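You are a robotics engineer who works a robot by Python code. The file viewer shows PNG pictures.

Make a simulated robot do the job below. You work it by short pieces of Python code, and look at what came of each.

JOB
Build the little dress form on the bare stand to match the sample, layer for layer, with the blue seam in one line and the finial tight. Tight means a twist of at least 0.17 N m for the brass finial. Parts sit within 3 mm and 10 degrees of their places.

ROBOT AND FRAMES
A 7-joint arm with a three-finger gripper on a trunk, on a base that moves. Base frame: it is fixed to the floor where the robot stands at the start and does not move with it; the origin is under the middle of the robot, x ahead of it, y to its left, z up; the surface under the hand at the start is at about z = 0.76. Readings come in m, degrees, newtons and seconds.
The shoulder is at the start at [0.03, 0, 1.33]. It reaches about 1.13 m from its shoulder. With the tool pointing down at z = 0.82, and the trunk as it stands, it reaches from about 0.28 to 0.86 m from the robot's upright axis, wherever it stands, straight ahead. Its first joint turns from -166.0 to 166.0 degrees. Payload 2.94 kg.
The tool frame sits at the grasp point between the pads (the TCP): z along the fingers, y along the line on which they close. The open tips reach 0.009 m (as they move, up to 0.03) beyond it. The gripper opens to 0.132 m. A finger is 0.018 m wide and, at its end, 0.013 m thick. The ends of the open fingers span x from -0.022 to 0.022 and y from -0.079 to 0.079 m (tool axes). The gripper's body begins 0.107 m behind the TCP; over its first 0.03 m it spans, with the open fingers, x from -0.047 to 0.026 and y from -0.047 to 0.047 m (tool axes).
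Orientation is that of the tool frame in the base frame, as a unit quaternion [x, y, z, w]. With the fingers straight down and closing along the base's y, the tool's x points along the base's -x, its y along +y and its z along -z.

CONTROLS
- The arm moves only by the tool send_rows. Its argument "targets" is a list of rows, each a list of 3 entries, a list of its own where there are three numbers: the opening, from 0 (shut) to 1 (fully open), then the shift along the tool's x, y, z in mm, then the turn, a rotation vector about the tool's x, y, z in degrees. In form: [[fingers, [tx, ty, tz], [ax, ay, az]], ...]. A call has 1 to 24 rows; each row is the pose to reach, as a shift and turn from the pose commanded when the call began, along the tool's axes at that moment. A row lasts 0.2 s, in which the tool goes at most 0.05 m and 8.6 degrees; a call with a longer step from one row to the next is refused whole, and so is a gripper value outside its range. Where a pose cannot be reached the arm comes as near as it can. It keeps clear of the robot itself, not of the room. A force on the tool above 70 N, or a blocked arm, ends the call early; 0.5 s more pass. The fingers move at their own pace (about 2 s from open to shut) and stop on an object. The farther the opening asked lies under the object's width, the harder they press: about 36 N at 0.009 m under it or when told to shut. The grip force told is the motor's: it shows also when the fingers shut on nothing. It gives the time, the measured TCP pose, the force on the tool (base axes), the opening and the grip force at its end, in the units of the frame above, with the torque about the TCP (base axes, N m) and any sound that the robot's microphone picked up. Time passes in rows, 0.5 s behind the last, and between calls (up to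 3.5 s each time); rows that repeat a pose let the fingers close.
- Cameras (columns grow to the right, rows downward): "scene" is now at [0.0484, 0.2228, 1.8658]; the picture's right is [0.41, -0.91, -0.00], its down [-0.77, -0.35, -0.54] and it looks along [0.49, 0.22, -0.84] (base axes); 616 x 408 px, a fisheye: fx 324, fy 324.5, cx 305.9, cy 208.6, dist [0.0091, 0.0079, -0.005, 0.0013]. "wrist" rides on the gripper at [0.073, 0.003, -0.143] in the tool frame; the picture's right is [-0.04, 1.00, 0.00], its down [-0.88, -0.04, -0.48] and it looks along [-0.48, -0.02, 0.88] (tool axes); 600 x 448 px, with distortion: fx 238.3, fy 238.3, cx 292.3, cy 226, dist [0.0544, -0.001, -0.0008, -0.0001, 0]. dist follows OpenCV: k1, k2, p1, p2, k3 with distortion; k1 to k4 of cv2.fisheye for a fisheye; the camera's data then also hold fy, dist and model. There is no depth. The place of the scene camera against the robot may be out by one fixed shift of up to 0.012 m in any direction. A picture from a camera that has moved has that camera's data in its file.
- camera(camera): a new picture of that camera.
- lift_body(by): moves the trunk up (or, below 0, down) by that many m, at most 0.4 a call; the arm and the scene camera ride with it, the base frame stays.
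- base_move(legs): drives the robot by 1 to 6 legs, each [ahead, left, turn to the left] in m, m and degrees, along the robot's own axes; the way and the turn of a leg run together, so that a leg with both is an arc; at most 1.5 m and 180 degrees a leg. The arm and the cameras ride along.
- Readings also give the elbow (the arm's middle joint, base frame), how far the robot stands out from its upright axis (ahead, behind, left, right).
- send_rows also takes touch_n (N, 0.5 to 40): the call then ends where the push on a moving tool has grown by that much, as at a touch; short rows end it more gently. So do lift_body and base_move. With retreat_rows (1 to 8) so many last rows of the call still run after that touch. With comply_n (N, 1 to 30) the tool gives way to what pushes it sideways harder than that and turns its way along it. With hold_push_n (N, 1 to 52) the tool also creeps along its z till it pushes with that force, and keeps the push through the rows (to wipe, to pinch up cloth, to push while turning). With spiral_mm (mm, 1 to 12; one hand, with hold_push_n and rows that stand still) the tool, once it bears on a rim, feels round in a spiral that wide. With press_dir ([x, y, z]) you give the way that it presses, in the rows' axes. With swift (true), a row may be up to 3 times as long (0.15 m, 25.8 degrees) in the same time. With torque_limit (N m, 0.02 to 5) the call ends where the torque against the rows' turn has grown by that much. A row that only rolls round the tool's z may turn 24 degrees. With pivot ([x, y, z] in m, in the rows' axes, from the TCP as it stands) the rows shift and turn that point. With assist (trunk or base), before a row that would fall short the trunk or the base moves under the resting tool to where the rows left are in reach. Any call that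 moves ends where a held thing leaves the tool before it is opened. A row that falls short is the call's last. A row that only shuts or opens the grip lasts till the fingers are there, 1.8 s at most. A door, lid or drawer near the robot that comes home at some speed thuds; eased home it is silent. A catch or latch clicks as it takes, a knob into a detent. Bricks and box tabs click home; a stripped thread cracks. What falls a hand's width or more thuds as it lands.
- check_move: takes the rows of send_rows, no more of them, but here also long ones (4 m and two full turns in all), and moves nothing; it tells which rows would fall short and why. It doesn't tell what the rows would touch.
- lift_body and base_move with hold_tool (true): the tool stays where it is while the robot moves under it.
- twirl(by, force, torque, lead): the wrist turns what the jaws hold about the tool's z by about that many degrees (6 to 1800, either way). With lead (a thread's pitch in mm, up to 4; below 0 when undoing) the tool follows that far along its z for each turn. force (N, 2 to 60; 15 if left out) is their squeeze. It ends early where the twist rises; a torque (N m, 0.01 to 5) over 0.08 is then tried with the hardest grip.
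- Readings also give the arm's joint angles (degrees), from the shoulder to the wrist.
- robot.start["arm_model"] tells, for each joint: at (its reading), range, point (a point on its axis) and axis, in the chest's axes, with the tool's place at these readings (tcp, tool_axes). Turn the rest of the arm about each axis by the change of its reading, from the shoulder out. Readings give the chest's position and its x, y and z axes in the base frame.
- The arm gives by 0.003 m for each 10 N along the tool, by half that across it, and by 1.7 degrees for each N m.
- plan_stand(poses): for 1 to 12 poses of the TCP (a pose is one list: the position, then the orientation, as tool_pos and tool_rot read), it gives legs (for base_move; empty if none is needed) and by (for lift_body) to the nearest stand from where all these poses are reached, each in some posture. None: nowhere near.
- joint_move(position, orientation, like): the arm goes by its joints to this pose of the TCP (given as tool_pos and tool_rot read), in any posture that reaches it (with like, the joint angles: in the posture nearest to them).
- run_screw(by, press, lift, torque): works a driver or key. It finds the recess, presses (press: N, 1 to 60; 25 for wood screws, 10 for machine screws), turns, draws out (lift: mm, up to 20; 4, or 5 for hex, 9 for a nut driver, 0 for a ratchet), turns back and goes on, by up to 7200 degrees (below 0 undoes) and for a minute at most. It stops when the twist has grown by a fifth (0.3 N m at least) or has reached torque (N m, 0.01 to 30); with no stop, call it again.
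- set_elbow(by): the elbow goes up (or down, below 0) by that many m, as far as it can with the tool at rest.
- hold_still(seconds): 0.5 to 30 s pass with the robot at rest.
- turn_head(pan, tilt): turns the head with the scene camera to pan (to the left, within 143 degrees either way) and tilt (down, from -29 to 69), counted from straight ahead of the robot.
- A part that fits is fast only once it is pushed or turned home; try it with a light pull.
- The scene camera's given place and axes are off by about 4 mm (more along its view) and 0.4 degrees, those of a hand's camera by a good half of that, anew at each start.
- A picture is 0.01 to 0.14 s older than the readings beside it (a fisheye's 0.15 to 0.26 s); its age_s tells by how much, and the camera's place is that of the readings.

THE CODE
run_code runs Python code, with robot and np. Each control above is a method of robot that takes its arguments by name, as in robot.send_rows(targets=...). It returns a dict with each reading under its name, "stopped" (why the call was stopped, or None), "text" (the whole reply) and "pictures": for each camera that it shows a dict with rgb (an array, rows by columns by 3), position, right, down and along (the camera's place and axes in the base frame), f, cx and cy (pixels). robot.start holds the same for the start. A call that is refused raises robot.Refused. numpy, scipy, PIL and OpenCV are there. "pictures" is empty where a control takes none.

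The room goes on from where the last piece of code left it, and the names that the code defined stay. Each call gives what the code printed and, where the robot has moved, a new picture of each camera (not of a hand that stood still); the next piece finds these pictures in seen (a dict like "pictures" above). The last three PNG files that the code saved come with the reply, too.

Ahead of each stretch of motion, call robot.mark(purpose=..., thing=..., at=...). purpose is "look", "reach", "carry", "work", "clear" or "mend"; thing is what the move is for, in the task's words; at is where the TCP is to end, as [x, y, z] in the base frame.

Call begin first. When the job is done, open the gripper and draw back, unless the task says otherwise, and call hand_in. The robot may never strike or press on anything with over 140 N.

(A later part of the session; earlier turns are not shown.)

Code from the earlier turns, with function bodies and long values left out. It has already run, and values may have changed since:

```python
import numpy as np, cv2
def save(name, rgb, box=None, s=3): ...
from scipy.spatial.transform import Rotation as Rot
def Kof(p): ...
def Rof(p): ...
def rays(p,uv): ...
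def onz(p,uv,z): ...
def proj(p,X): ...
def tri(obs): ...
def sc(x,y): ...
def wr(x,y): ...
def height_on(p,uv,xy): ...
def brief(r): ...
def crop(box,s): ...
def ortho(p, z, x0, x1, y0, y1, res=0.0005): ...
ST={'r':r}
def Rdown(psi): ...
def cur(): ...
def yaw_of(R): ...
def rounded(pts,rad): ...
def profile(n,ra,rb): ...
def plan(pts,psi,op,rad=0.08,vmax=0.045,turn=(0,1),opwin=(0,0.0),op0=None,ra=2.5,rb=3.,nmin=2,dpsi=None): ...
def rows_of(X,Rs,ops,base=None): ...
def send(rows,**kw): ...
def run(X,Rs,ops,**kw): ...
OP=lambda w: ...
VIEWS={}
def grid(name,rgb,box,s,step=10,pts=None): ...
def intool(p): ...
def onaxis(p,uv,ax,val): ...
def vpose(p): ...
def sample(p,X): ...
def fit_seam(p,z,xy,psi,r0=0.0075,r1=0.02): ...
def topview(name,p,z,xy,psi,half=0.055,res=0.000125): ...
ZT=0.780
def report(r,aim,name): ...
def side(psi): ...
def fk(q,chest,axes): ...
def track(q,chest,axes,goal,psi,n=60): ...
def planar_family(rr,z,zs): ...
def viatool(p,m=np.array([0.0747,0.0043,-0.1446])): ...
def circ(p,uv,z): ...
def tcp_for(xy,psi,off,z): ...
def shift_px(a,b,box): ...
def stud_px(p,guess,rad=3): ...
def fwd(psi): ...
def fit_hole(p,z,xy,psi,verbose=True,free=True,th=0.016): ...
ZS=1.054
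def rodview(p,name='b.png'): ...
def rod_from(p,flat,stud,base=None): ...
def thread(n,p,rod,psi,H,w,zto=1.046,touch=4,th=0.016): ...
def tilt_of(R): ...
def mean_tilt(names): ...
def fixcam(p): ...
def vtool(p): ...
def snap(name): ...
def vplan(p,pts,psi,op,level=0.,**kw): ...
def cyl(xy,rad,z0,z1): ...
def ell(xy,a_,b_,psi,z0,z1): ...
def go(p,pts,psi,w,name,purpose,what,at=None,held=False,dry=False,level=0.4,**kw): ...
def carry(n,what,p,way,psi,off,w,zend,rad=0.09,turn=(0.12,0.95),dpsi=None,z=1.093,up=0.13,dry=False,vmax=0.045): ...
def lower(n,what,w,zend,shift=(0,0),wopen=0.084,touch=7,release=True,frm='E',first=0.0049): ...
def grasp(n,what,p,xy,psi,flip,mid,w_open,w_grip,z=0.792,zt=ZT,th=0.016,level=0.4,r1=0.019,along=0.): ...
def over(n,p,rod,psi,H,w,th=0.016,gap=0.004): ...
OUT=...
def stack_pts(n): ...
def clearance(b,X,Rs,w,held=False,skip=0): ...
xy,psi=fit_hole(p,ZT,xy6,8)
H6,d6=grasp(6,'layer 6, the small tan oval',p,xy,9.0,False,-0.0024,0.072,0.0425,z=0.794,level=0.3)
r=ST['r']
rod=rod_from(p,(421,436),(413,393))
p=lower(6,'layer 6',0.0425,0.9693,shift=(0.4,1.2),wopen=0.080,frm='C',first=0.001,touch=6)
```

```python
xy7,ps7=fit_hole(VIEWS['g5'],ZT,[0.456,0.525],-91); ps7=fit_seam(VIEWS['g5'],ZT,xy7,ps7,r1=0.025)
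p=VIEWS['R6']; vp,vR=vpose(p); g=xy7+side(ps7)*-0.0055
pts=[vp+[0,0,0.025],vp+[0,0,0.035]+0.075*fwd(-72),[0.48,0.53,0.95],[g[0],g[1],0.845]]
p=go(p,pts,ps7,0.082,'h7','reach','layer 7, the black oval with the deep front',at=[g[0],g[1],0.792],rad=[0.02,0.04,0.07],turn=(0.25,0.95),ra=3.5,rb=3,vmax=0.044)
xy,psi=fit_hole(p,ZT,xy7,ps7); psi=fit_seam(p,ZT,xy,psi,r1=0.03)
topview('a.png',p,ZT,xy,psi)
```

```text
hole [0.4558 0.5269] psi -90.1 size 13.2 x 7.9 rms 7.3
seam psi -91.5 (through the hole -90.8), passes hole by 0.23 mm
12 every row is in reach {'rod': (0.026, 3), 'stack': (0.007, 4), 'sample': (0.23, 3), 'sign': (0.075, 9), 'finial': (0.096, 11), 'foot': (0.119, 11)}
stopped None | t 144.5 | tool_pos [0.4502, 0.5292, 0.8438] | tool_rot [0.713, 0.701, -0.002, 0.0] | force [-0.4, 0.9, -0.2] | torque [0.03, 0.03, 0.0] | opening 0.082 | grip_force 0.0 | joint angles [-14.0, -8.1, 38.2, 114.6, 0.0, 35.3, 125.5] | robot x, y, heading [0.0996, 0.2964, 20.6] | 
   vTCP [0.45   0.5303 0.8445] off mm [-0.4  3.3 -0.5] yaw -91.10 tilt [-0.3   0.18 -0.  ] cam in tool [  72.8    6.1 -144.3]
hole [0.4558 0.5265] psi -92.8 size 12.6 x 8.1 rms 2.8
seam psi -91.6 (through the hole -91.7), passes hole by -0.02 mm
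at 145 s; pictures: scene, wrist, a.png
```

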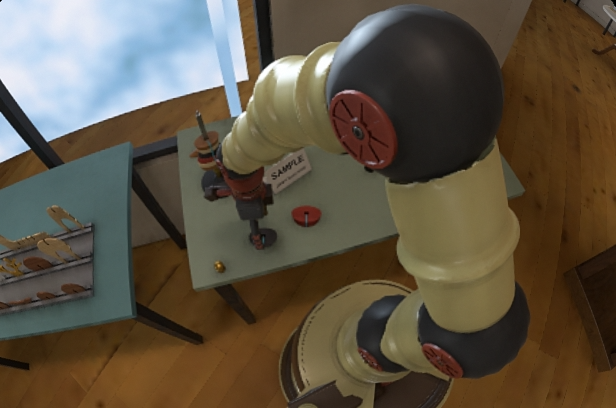

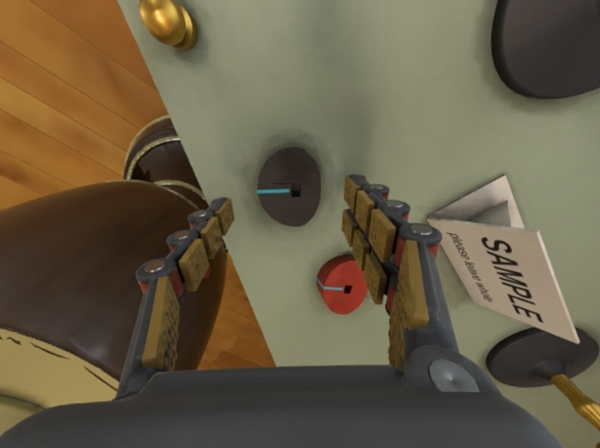

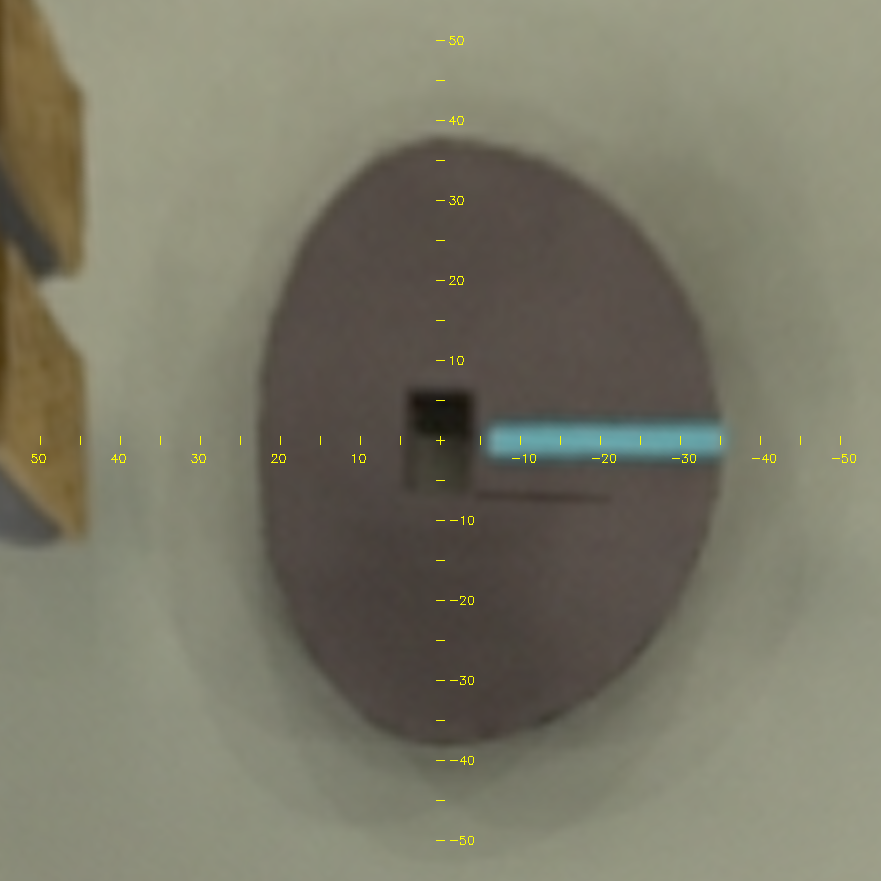

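```python
OUT[7]=(0.038,0.035,0.0225)
H7,d7=grasp(7,'layer 7, the black oval with the deep front',p,xy,-91.6,False,-0.0063,0.082,0.051,z=0.7925,level=0.3,r1=0.028)
r=ST['r']
if r['stopped'] is None and 0.053<r['opening']<0.060 and r['grip_force']>8 and abs(r['force'][2])<6 and np.linalg.norm(H7[:2]-[0,0.0063])<0.004:
    p=carry(7,'layer 7, the black oval with the deep front',VIEWS['g7'],[[0.56,0.55,1.10]],-62,(0.046,0.032),0.051,0.985,rad=[0.1,0.07],up=0.16,z=1.094,turn=(0.15,0.95))
    print(shift_px(VIEWS['g7'],p,(255,203,288,219)))
```

```text
{'rod': (0.167, 0), 'stack': (0.146, 0), 'sample': (0.299, 3), 'sign': (0.085, 6), 'finial': (0.093, 1), 'foot': (0.114, 3)}
stopped None | t 147.3 | tool_pos [0.452, 0.5245, 0.7924] | tool_rot [0.716, 0.698, 0.002, 0.0] | force [-0.2, 0.5, 0.5] | torque [0.02, 0.03, 0.0] | opening 0.0572 | grip_force 17.2 | joint angles [-13.4, -4.3, 42.3, 113.9, 0.0, 27.7, 125.3] | robot x, y, heading [0.0996, 0.2964, 20.6] | 
   vTCP [0.4501 0.5254 0.793 ] off mm [ 0.6 -1.2  0.5] yaw -91.54 tilt [-0.02 -0.22  0.  ] cam in tool [  72.7    4.2 -144.2]
hole [0.4562 0.5259] psi -90.6 size 12.9 x 7.2 rms 5.3
seam psi -91.1 (through the hole -91.5), passes hole by -0.13 mm
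hole in tool [0.0007 0.006  0.0128] turned in hand 0.1
13 every row is in reach {'rod': (0.012, 12), 'stack': (0.11, 11), 'sample': (0.26, 11), 'sign': (0.096, 3), 'finial': (0.073, 1), 'foot': (0.125, 1)}
stopped None | t 150.5 | tool_pos [0.6547, 0.5847, 1.0935] | tool_rot [0.514, 0.858, 0.003, 0.0] | force [0.5, 1.0, -0.3] | torque [0.02, 0.01, 0.03] | opening 0.0572 | grip_force 17.7 | joint angles [-7.2, 10.5, 16.4, 78.3, 0.3, 74.2, 89.4] | robot x, y, heading [0.0996, 0.2964, 20.6] | 
   vTCP [0.6539 0.5866 1.0939] off mm [ 0.5 -0.7 -0.1] yaw -61.87 tilt [ 0.17 -0.05 -0.  ] cam in tool [  73.6    6.8 -144.1]
(0.9984255864559437, np.float32(0.09298706), np.float32(0.029922485))
at 151 s; pictures: scene, wrist, b.png, a.png
```

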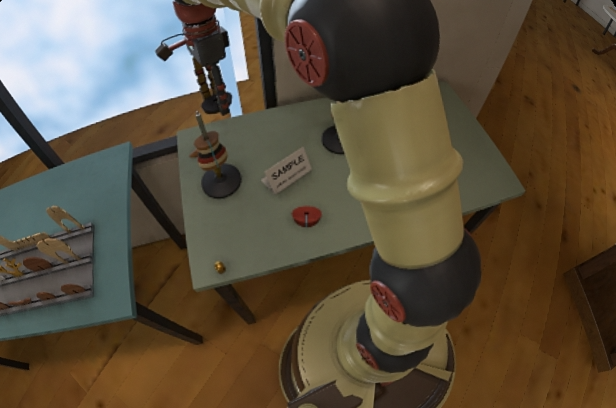

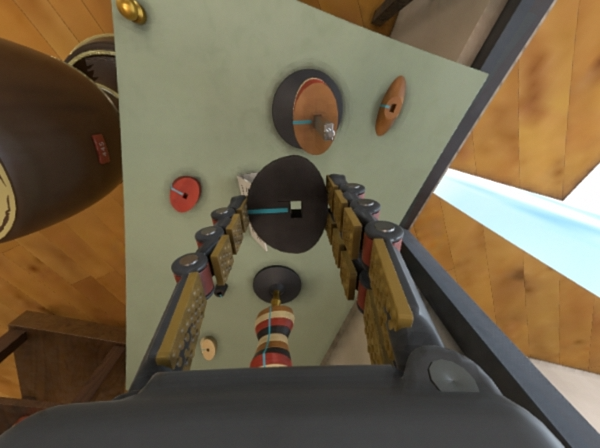

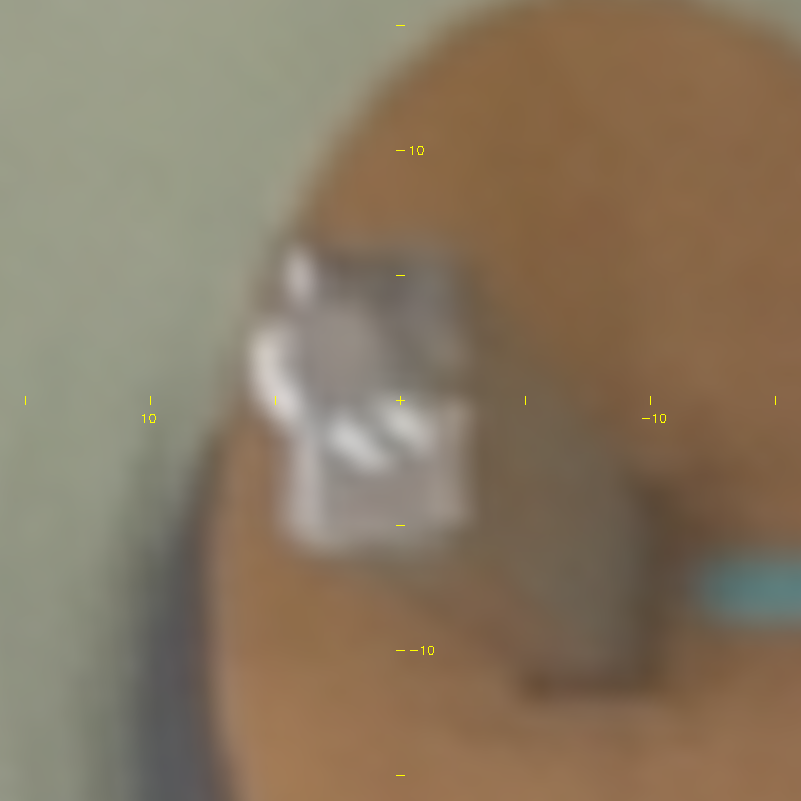

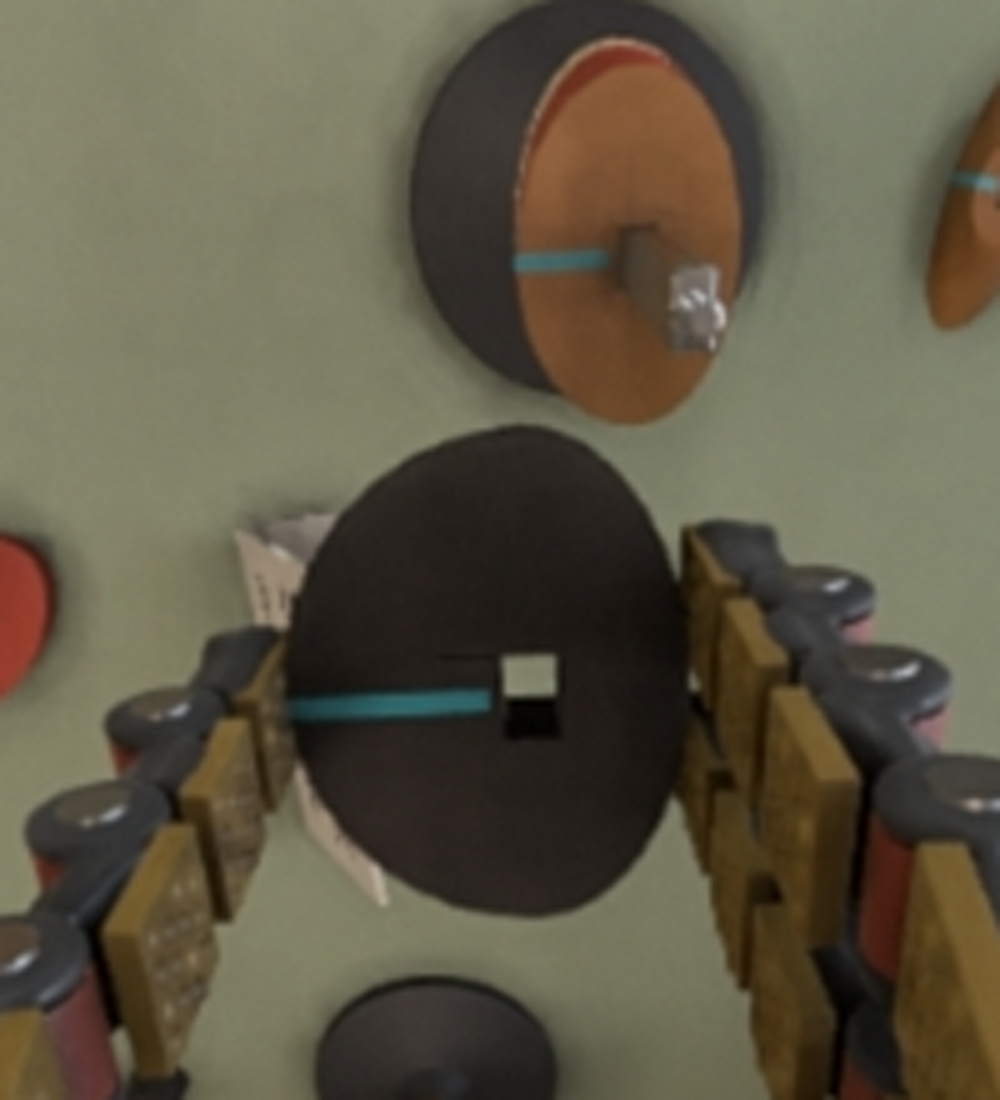

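```python
rod=rod_from(p,(375,402),(340,350))
p=over(7,p,rod,-62.2,H7-[0.0003,0.0003,0],0.051,gap=0.004)
```

```text
rod by flat [0.6608 0.6435] by stud [0.6608 0.643 ] diff mm along/side [ 0.48 -0.35]
stopped None | t 152.0 | tool_pos [0.6561, 0.6383, 1.0859] | tool_rot [0.518, 0.855, 0.002, 0.0] | force [0.0, 0.4, 0.5] | torque [-0.02, 0.01, 0.02] | opening 0.0572 | grip_force 17.1 | joint angles [-11.6, 14.9, 15.5, 74.0, 0.2, 75.1, 94.3] | robot x, y, heading [0.0996, 0.2964, 20.6] | 
   vTCP [0.6554 0.6396 1.0874] off mm [-0.5 -0.6  0.6] yaw -62.43 tilt [ 0.06 -0.11 -0.  ] cam in tool [  73.2    6.4 -145.1]
stud if centred [[295.3139 199.2319]] rod in tool by readings [0.3 0.7]
at 152 s; pictures: scene, wrist, a.png
```

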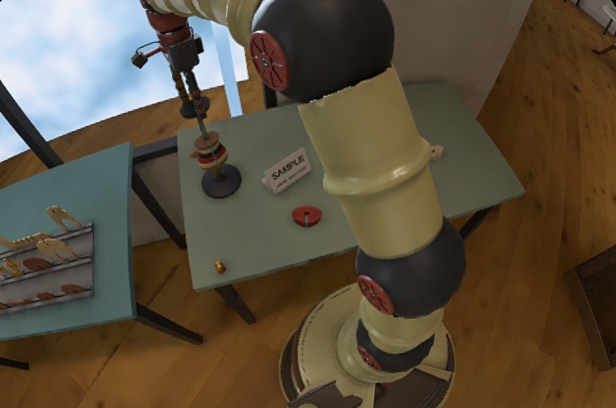

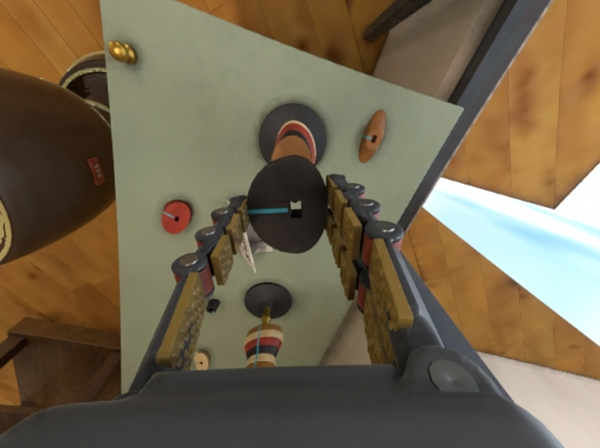

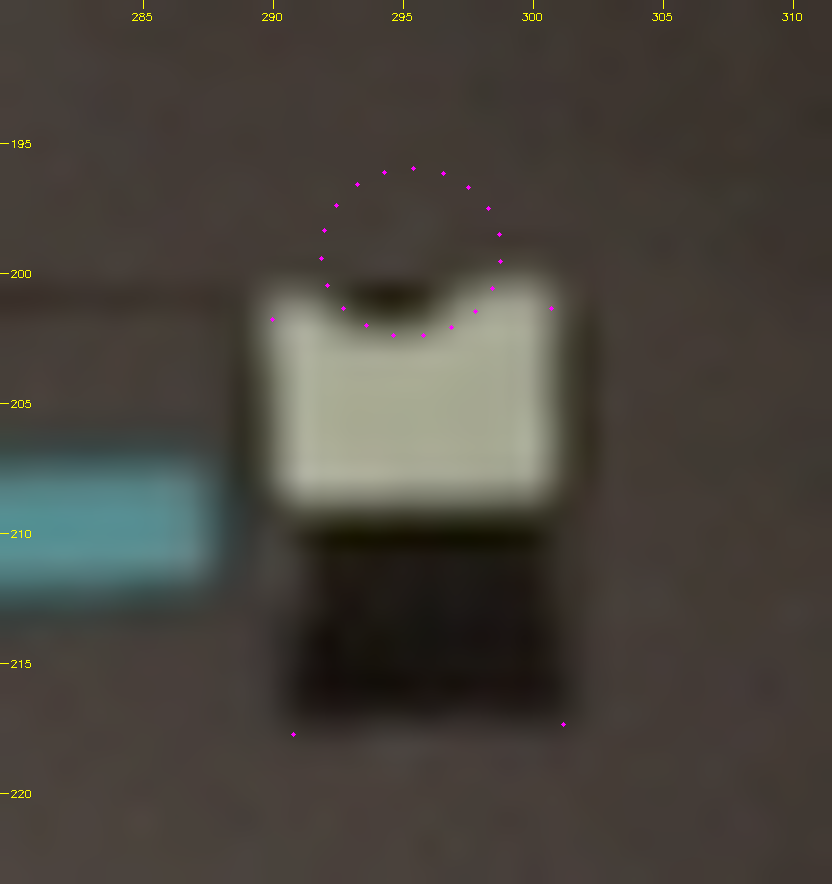

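```python
p=lower(7,'layer 7',0.051,0.9865,shift=(0.1,-0.6),wopen=0.082,frm='C',first=0.001,touch=6); NST=7
```

```text
stopped None | t 157.3 | tool_pos [0.6556, 0.64, 0.9857] | tool_rot [0.518, 0.855, 0.0, -0.001] | force [-0.1, 0.1, -0.4] | torque [0.02, 0.01, 0.03] | opening 0.0815 | grip_force 0.0 | joint angles [-11.7, 15.8, 21.2, 79.2, 0.0, 63.5, 94.6] | robot x, y, heading [0.0996, 0.2964, 20.6] | 
   vTCP [0.654  0.6419 0.9849] off mm [-0.8  2.4 -1.6] yaw -62.47 tilt [-0.11  0.01 -0.  ] cam in tool [  74.3    5.8 -142.8]
force in tool [ 0.1 -0.   0.4]
at 157 s; pictures: scene, wrist, b.png, a.png
```

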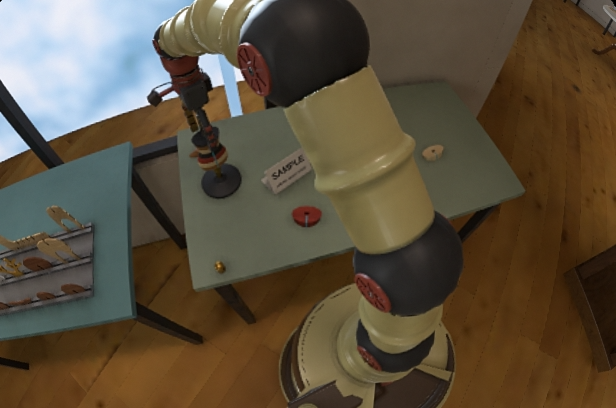

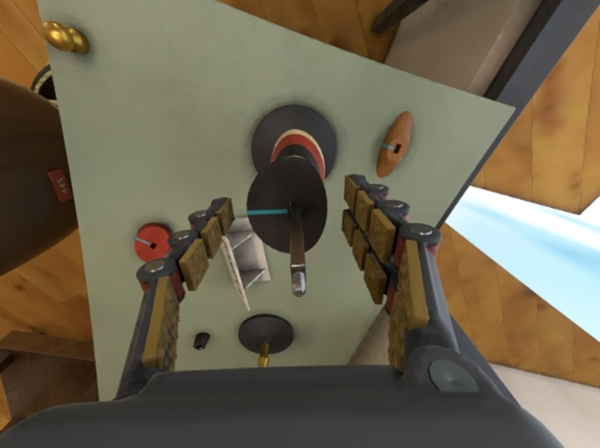

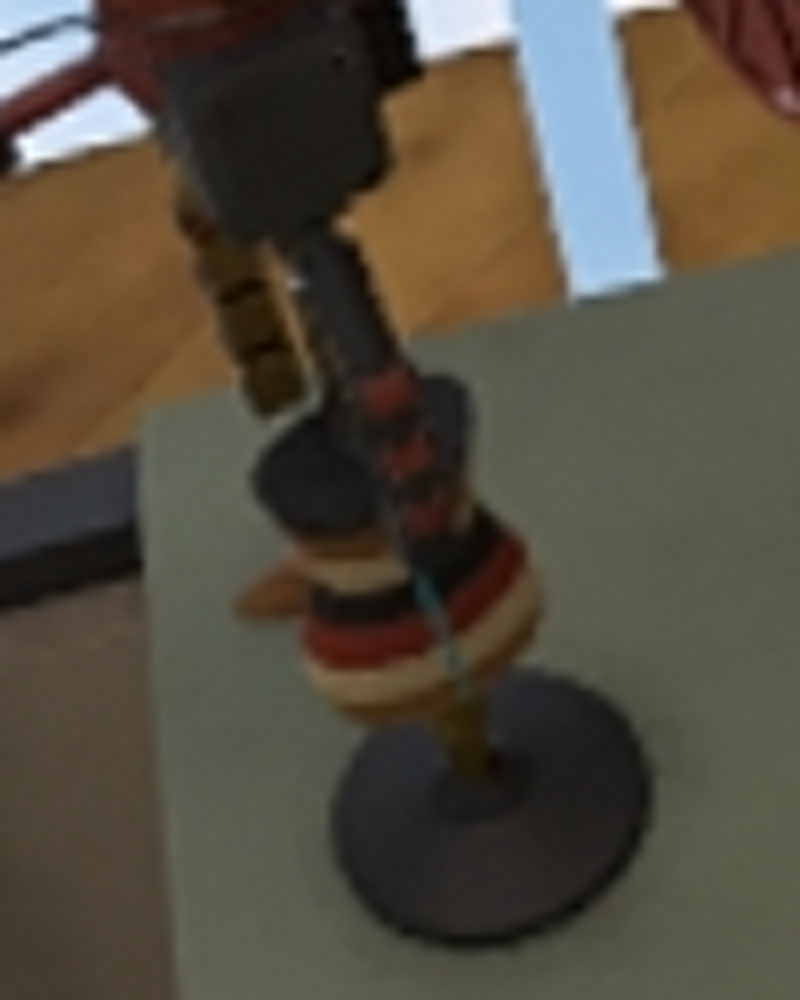

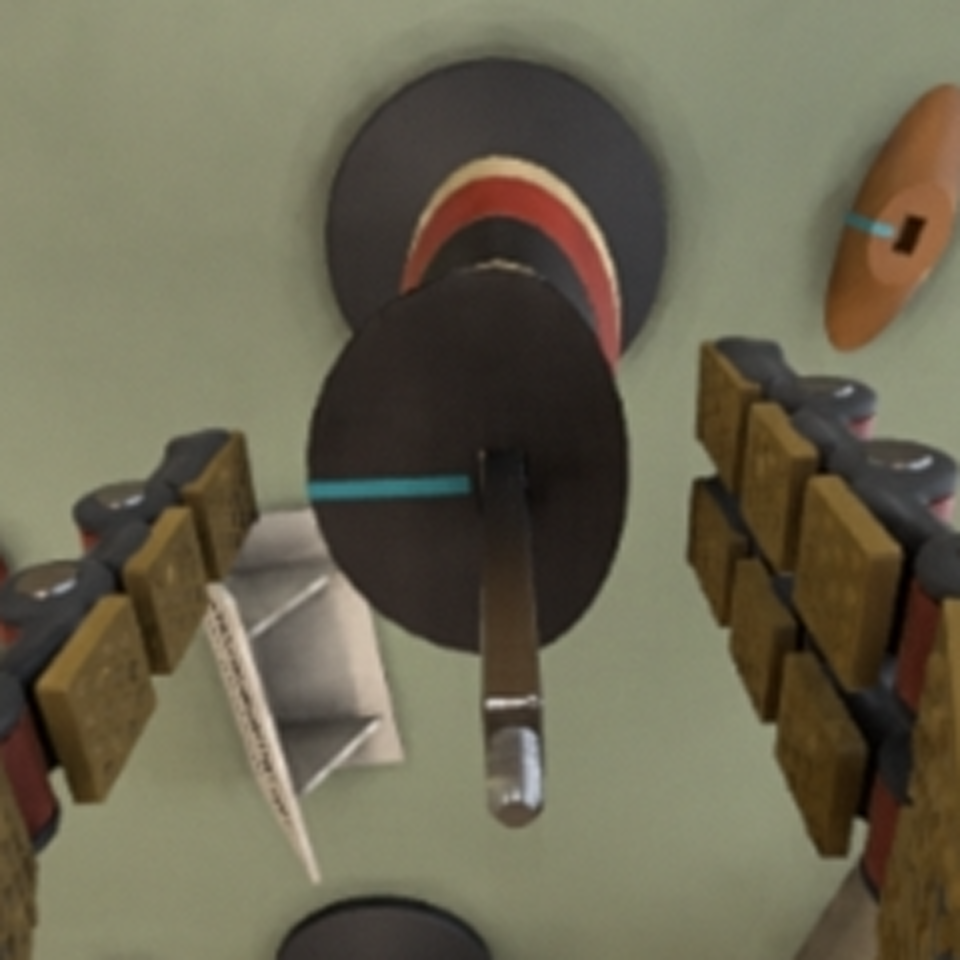

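```python
cc=crop((170,90),4)
for nm,e0,e1,top in [('R7',(497,268),(515,652),(513,703)),('R6',(473,281),(485,641),(481,817))]:
    q=VIEWS[nm]; vp,vR=vpose(q); L={'R7':0.0755,'R6':0.071}[nm]
    e=onz(q,[cc(*e0),cc(*e1)],0.96); z=q['position'][2]-(q['position'][2]-0.96)*L/np.linalg.norm(e[0]-e[1]); c=onz(q,[cc(*e0),cc(*e1)],z).mean(0)
    print(nm,'top z',round(z,4),c,'shoulder',height_on(q,cc(*top),c[:2]-0.0055*fwd(-62)[:2]))
xy8,ps8=fit_hole(VIEWS['h6'],ZT,[0.508,0.403],-98); ps8=fit_seam(VIEWS['h6'],ZT,xy8,ps8,r1=0.025)
p=VIEWS['R7']; vp,vR=vpose(p); g=xy8+side(ps8)*-0.006
pts=[vp+[0,0,0.04],vp+[0,0,0.05]+0.075*fwd(-72),[0.52,0.42,0.96],[g[0],g[1],0.845]]
p=go(p,pts,ps8,0.082,'h8','reach','layer 8, the red oval with the deep front',at=[g[0],g[1],0.792],rad=[0.025,0.04,0.07],turn=(0.25,0.95),ra=3.5,rb=3,vmax=0.044)
xy,psi=fit_hole(p,ZT,xy8,ps8); psi=fit_seam(p,ZT,xy,psi,r1=0.027)
topview('a.png',p,ZT,xy,psi)
```

```text
R7 top z 0.9706 [0.6597 0.6444 0.9706] shoulder [0.657  0.6492 1.0428]
R6 top z 0.9536 [0.6596 0.6416 0.9536] shoulder [0.6581 0.647  1.043 ]
hole [0.5077 0.4042] psi -98.7 size 12.8 x 7.7 rms 5.4
seam psi -98.5 (through the hole -98.3), passes hole by 0.06 mm
14 every row is in reach {'rod': (0.023, 3), 'stack': (0.012, 1), 'sample': (0.184, 9), 'sign': (0.039, 11), 'finial': (0.218, 12), 'foot': (0.183, 13)}
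stopped None | t 160.6 | tool_pos [0.506, 0.4019, 0.8436] | tool_rot [0.755, 0.656, -0.001, -0.003] | force [-0.1, 0.2, 0.2] | torque [-0.02, 0.02, -0.01] | opening 0.0815 | grip_force 0.0 | joint angles [6.7, -8.4, 38.0, 115.2, 0.6, 35.2, 111.3] | robot x, y, heading [0.0996, 0.2964, 20.6] | 
   vTCP [0.5023 0.4032 0.8451] off mm [ 0.6 -1.8  0.1] yaw -98.02 tilt [0.18 0.36 0.  ] cam in tool [  72.2    2.5 -145.2]
hole [0.5071 0.403 ] psi -98.4 size 12.7 x 7.1 rms 3.2
seam psi -98.6 (through the hole -98.2), passes hole by 0.12 mm
at 161 s; pictures: scene, wrist, a.png
```

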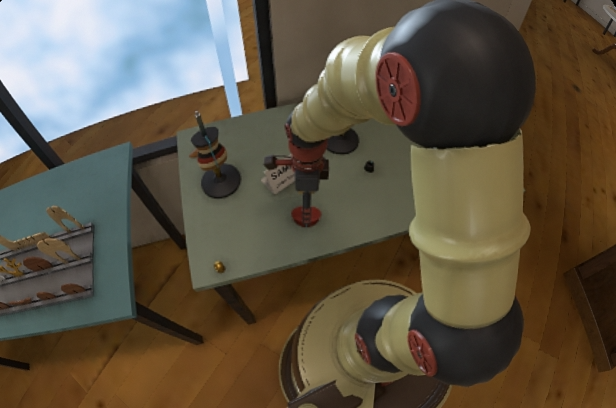

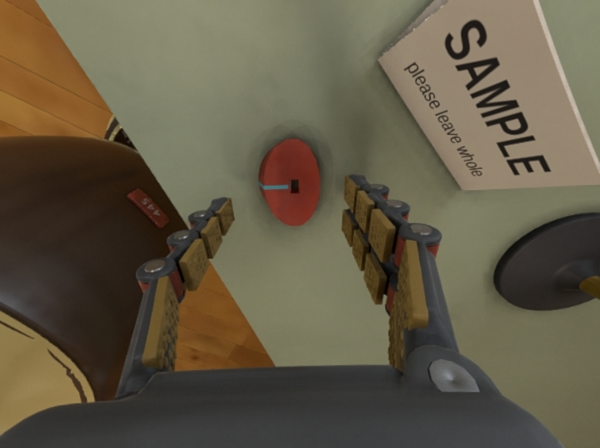

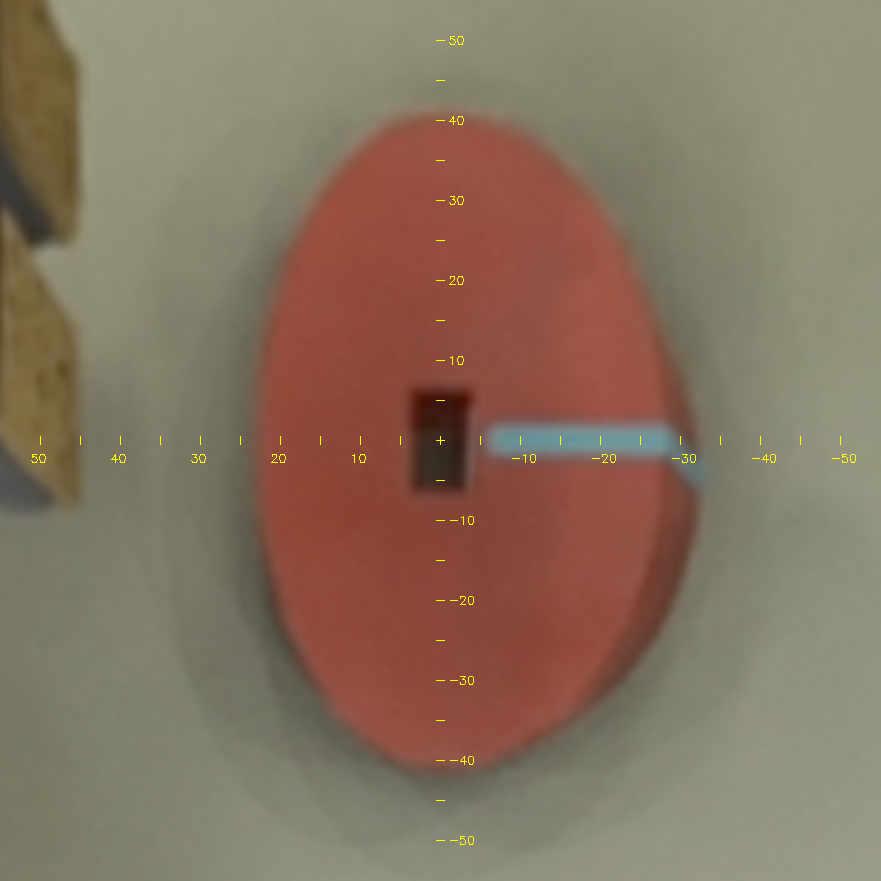

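```python
H8,d8=grasp(8,'layer 8, the red oval with the deep front',p,xy,-98.4,False,-0.0057,0.082,0.0505,z=0.7918,level=0.4,r1=0.025)
r=ST['r']
if r['stopped'] is None and 0.052<r['opening']<0.060 and r['grip_force']>8 and abs(r['force'][2])<6 and np.linalg.norm(H8[:2]-[0,0.0057])<0.004:
    p=carry(8,'layer 8, the red oval with the deep front',VIEWS['g8'],[[0.585,0.495,1.10]],-62,(0.050,0.028),0.0505,1.0,rad=[0.1,0.07],up=0.16,z=1.094,turn=(0.15,0.95))
    print(shift_px(VIEWS['g8'],p,(260,203,288,219)))
```

```text
{'rod': (0.181, 6), 'stack': (0.151, 0), 'sample': (0.183, 6), 'sign': (0.044, 1), 'finial': (0.201, 6), 'foot': (0.181, 6)}
stopped None | t 163.8 | tool_pos [0.5047, 0.4019, 0.7923] | tool_rot [0.757, 0.653, 0.0, 0.0] | force [-0.6, 0.4, 1.9] | torque [0.01, 0.06, 0.0] | opening 0.0555 | grip_force 16.8 | joint angles [6.4, -4.1, 42.0, 114.0, 0.3, 28.0, 112.3] | robot x, y, heading [0.0996, 0.2964, 20.6] | 
   vTCP [0.5029 0.4038 0.7931] off mm [ 1.4 -0.   1.3] yaw -98.47 tilt [-0.07  0.21 -0.  ] cam in tool [  73.3    4.6 -144.5]
hole [0.5073 0.4032] psi -98.3 size 12.7 x 7.6 rms 3.0
seam psi -98.2 (through the hole -98.0), passes hole by 0.04 mm
hole in tool [0.0001 0.0045 0.0126] turned in hand 0.4
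14 every row is in reach {'rod': (0.012, 13), 'stack': (0.094, 12), 'sample': (0.19, 4), 'sign': (0.052, 3), 'finial': (0.206, 2), 'foot': (0.17, 1)}
stopped None | t 167.0 | tool_pos [0.6577, 0.5848, 1.0933] | tool_rot [0.514, 0.858, 0.002, 0.001] | force [0.4, 0.2, -0.2] | torque [0.02, 0.04, -0.01] | opening 0.0545 | grip_force 13.7 | joint angles [-7.1, 11.1, 16.1, 77.9, 0.1, 74.4, 89.5] | robot x, y, heading [0.0996, 0.2964, 20.6] | 
   vTCP [0.6576 0.5867 1.0953] off mm [-1.2  1.   1.3] yaw -61.98 tilt [ 0.07 -0.26  0.  ] cam in tool [  73.3    7.1 -145.7]
(0.9946218859351778, np.float32(-1.0592346), np.float32(-0.8313141))
at 167 s; pictures: scene, wrist, b.png, a.png
```

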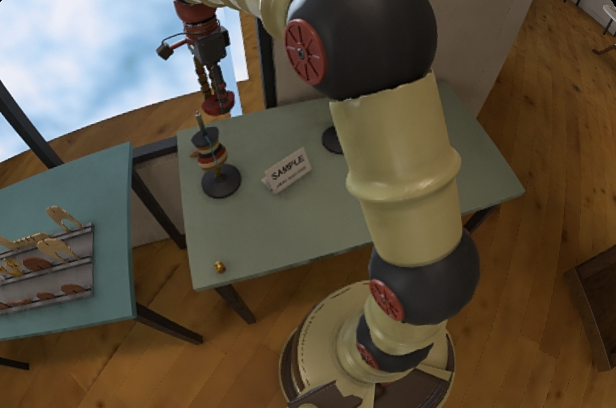

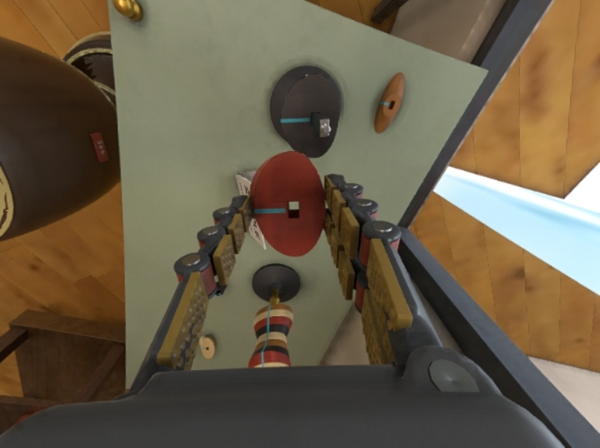

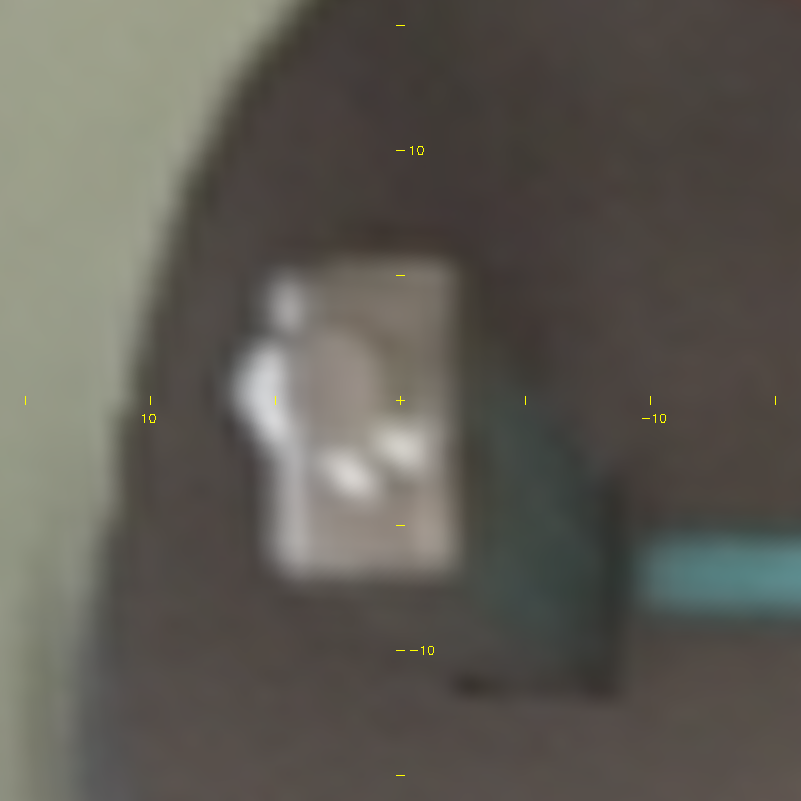

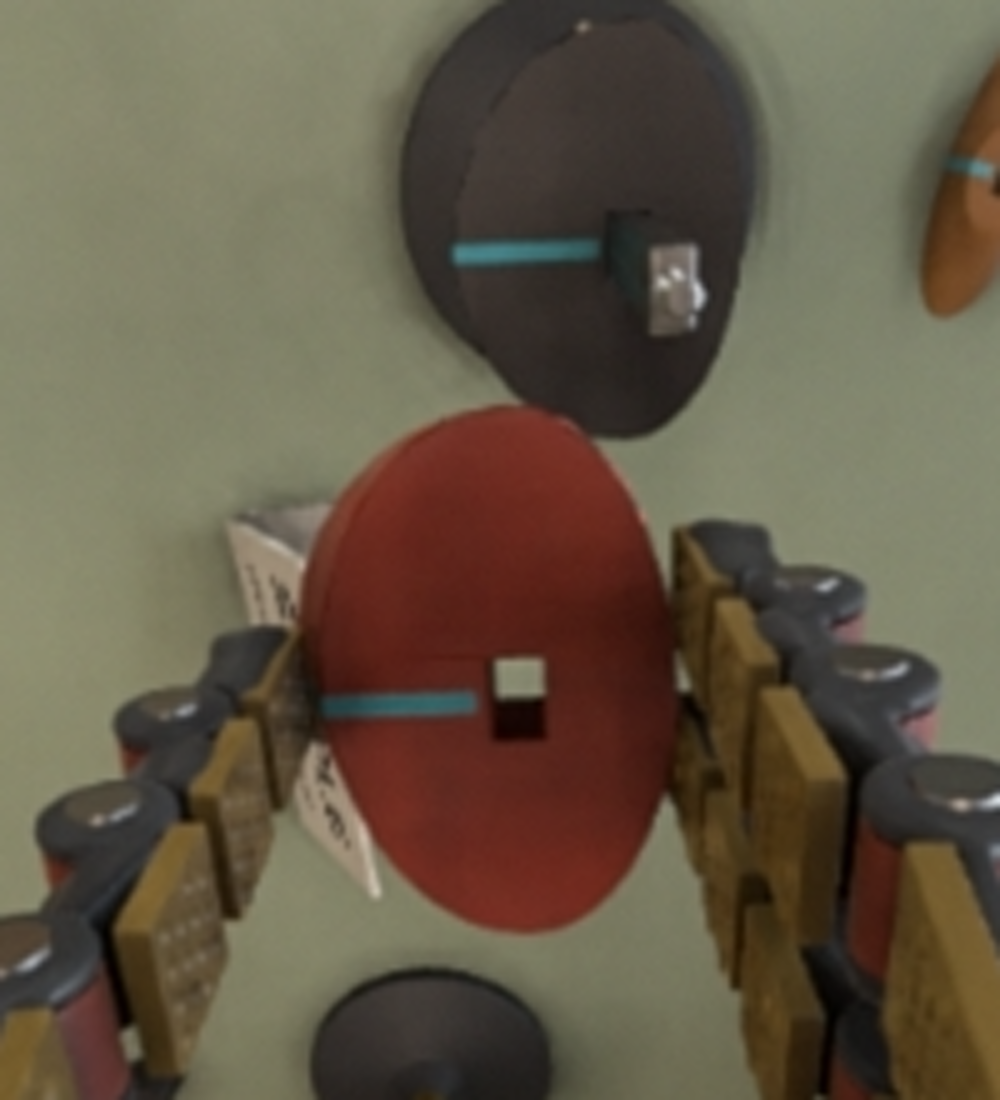

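```python
A_=VIEWS['g8']['rgb'];B_=VIEWS['B8']['rgb']
im=np.vstack([A_[190:230,240:340],B_[190:230,240:340]]); save('a.png',(255*(im/255.)**0.7).astype(np.uint8),None,13)
im=np.hstack([A_[140:265,235:345],B_[140:265,235:345]]); save('b.png',(255*(im/255.)**0.7).astype(np.uint8),None,6)
for nm in('g8','B8'):
    q=VIEWS[nm];vp,vR=vpose(q);z=vp[2]-0.0126
    c=(vp+vR.apply(H8))[:2]; hx,hp=fit_hole(q,z,c,yaw_of(vR)); print(vR.inv().apply(np.r_[hx,z]-vp), fit_seam(q,z,hx,hp,r1=0.025)-yaw_of(vR))
```

```text
hole [0.5073 0.4032] psi -98.3 size 12.7 x 7.6 rms 3.0
seam psi -98.2 (through the hole -98.0), passes hole by 0.04 mm
[0.0001 0.0045 0.0126] 0.4419549554450839
hole [0.664  0.5827] psi -63.1 size 14.5 x 9.3 rms 9.0
seam psi -62.6 (through the hole -78.0), passes hole by -4.83 mm
[-0.0065  0.0037  0.0126] -16.044857426238153
at 167 s; pictures: a.png, b.png
```

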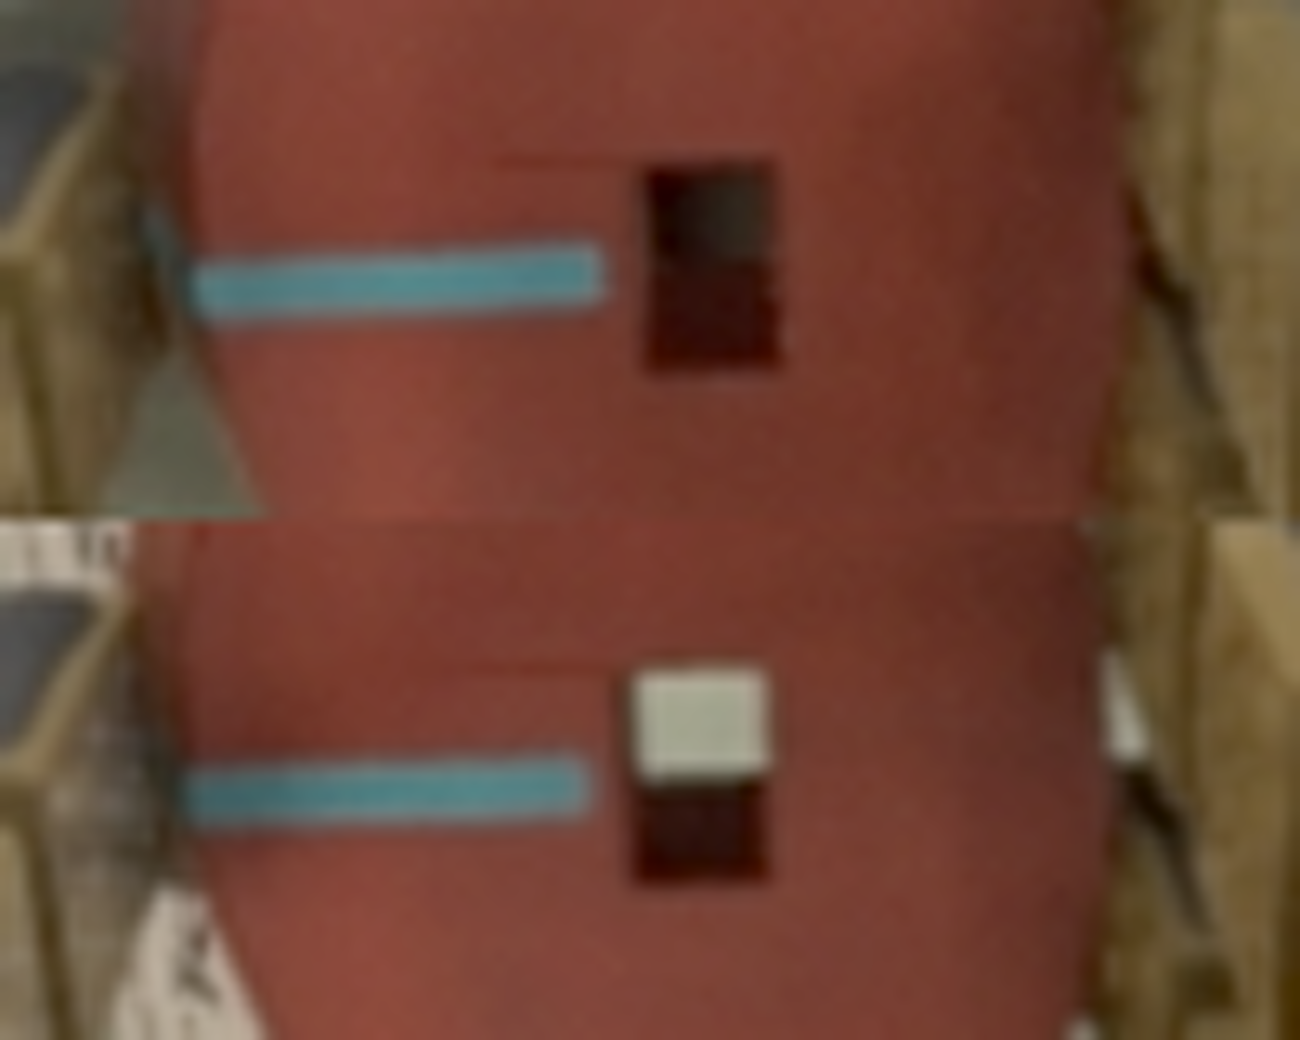

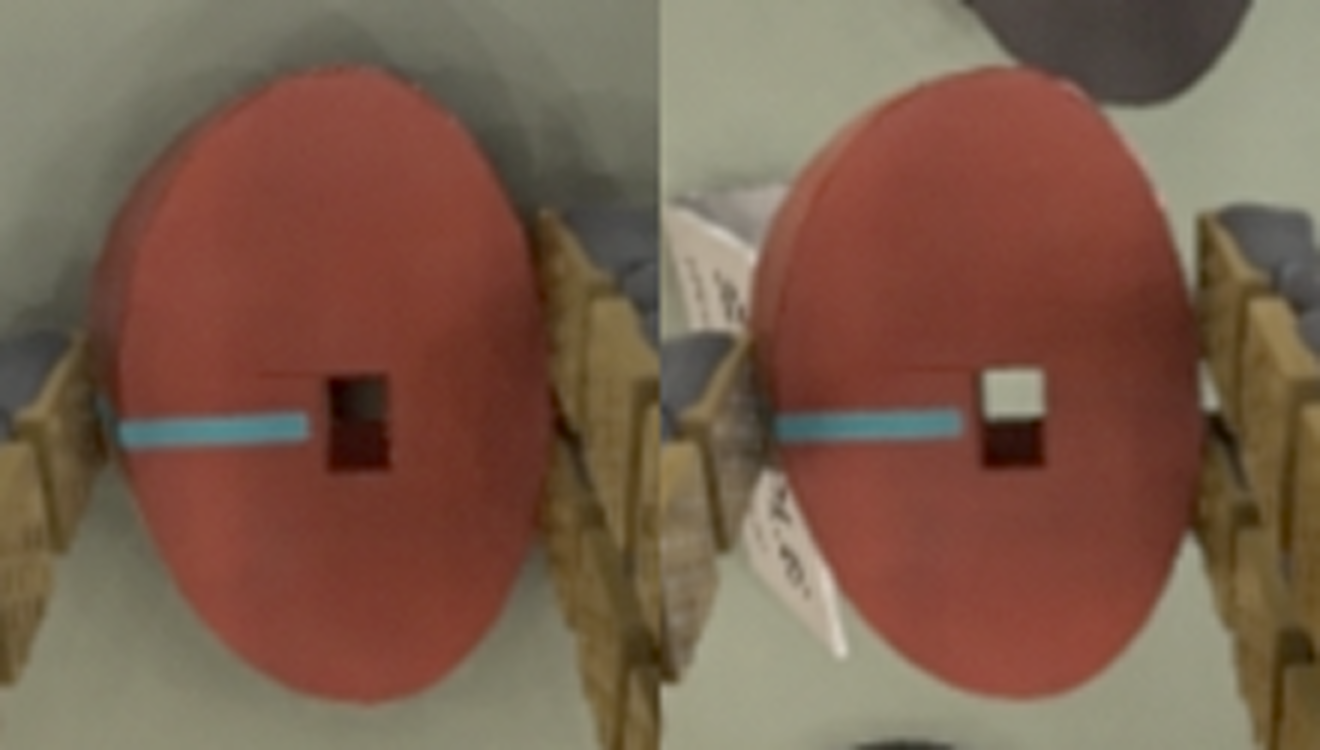

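```python
def over(n,p,rod,psi,H,w,th=0.016,gap=0.004,lean=(0,0)):
    """H: top of the hole in the tool frame; lean: turn about the tool's x, y that levels the layer"""
    vp,vR=vpose(p); Q=Rot.from_rotvec(np.radians([lean[0],lean[1],0])); Hl=Q.apply(H); bot=Hl[2]+th
    top=tcp_for(rod,psi,Hl,ZS+bot+gap)
    X,Rs,ops,b=vplan(p,[top+[0,0,0.003],top],psi,OP(w),vmax=0.02,ra=1.5,rb=2.5,rad=0.012)
    Rs=[R*Rot.from_rotvec(Q.as_rotvec()*(i+1)/len(Rs)) for i,R in enumerate(Rs)]
    r=send(rows_of(X,Rs,ops,b)); pc=report(r,X[-1],'C%d'%n); vp,vR=vpose(pc); vR=vR*Q.inv()
    a=np.linspace(0,6.283,20)
    ctr=vp+vR.apply([Hl[0],Hl[1],vp[2]-ZS-0.0005]); ring=ctr+np.c_[np.cos(a),np.sin(a),0*a]*0.00275
    c=np.round(proj(pc,[vp+vR.apply(Hl)])[0]).astype(int)
    cs=[vp+vR.apply(Hl+[sx*.0063,sy*.0038,0]) for sx in(-1,1) for sy in (-1,1)]
    grid('a.png',(255*(pc['rgb']/255.)**0.7).astype(np.uint8),(c[0]-16,c[1]-20,c[0]+16,c[1]+14),26,5,pts=np.vstack([proj(pc,ring),proj(pc,cs)]))
    print('stud if centred',proj(pc,[ctr]),'rod in tool by readings',np.round((vR.inv().apply(np.r_[rod,vp[2]-Hl[2]]-vp)-Hl)[:2]*1000,1))
    return pc
def lower(n,what,w,zend,shift=(0,0),wopen=0.084,touch=7,release=True,frm='C',first=0.0049,lean=(0,0),step=0.0049):
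    p=VIEWS[frm+'%d'%n]; vp,vR=vpose(p); psi=yaw_of(vR)
    nom=tilt_of(Rdown(psi)*Rot.from_rotvec(np.radians([lean[0],lean[1],0])))
    tl=nom+(mean_tilt(['C%d'%n,frm+'%d'%n])-nom)*0.7
    R0=Rot.from_rotvec(tl)*Rdown(psi)
    d=Rdown(psi).apply([shift[0]/1000,shift[1]/1000,0])
    L=vp[2]-zend; zs=np.linspace(first,L,int(np.ceil((L-first)/step))+1)
    if len(zs)>23: zs=np.linspace(first,L,23)
    X=[vp+d-[0,0,z] for z in zs]; rows=rows_of(X,[R0]*len(X),[OP(w)]*len(X),(vp,R0))
    if release: rows.append([OP(wopen),rows[-1][1],rows[-1][2]])
    r=send(rows,touch_n=touch); p=report(r,X[-1],'R%d'%n)
    print('force in tool',np.round(vpose(p)[1].inv().apply(r['force']),1))
    save('b.png',robot.camera(camera='scene')['pictures']['scene']['rgb'],(160,80,260,205),8)
    save('a.png',p['rgb'],(170,90,410,330),4)
    return p
p=VIEWS['B8']; rod=rod_from(p,(364,420),(332,378))
H8b=np.array([0.0001,0.0039,0.0134])
p=over(8,p,rod,-62.2,H8b,0.0505,gap=0.004,lean=(2.3,0))
print(shift_px(VIEWS['B8'],p,(260,203,288,219)))
```

```text
rod by flat [0.6609 0.6444] by stud [0.6607 0.644 ] diff mm along/side [ 0.23 -0.29]
stopped None | t 168.3 | tool_pos [0.6585, 0.6418, 1.0853] | tool_rot [0.514, 0.857, -0.014, -0.009] | force [-0.3, -0.3, -0.8] | torque [-0.01, 0.0, -0.01] | opening 0.0545 | grip_force 14.0 | joint angles [-11.6, 17.1, 14.6, 72.0, 0.3, 78.0, 94.0] | robot x, y, heading [0.0996, 0.2964, 20.6] | 
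   vTCP [0.6566 0.6444 1.0864] off mm [-1.3  1.9 -1.2] yaw -62.02 tilt [-1.03  1.82 -0.  ] cam in tool [  74.9    6.3 -144.7]
stud if centred [[293.9539 200.1568]] rod in tool by readings [-2.2  0.2]
(0.9995411654895273, np.float32(0.015411377), np.float32(-0.024093628))
at 168 s; pictures: scene, wrist, a.png
```

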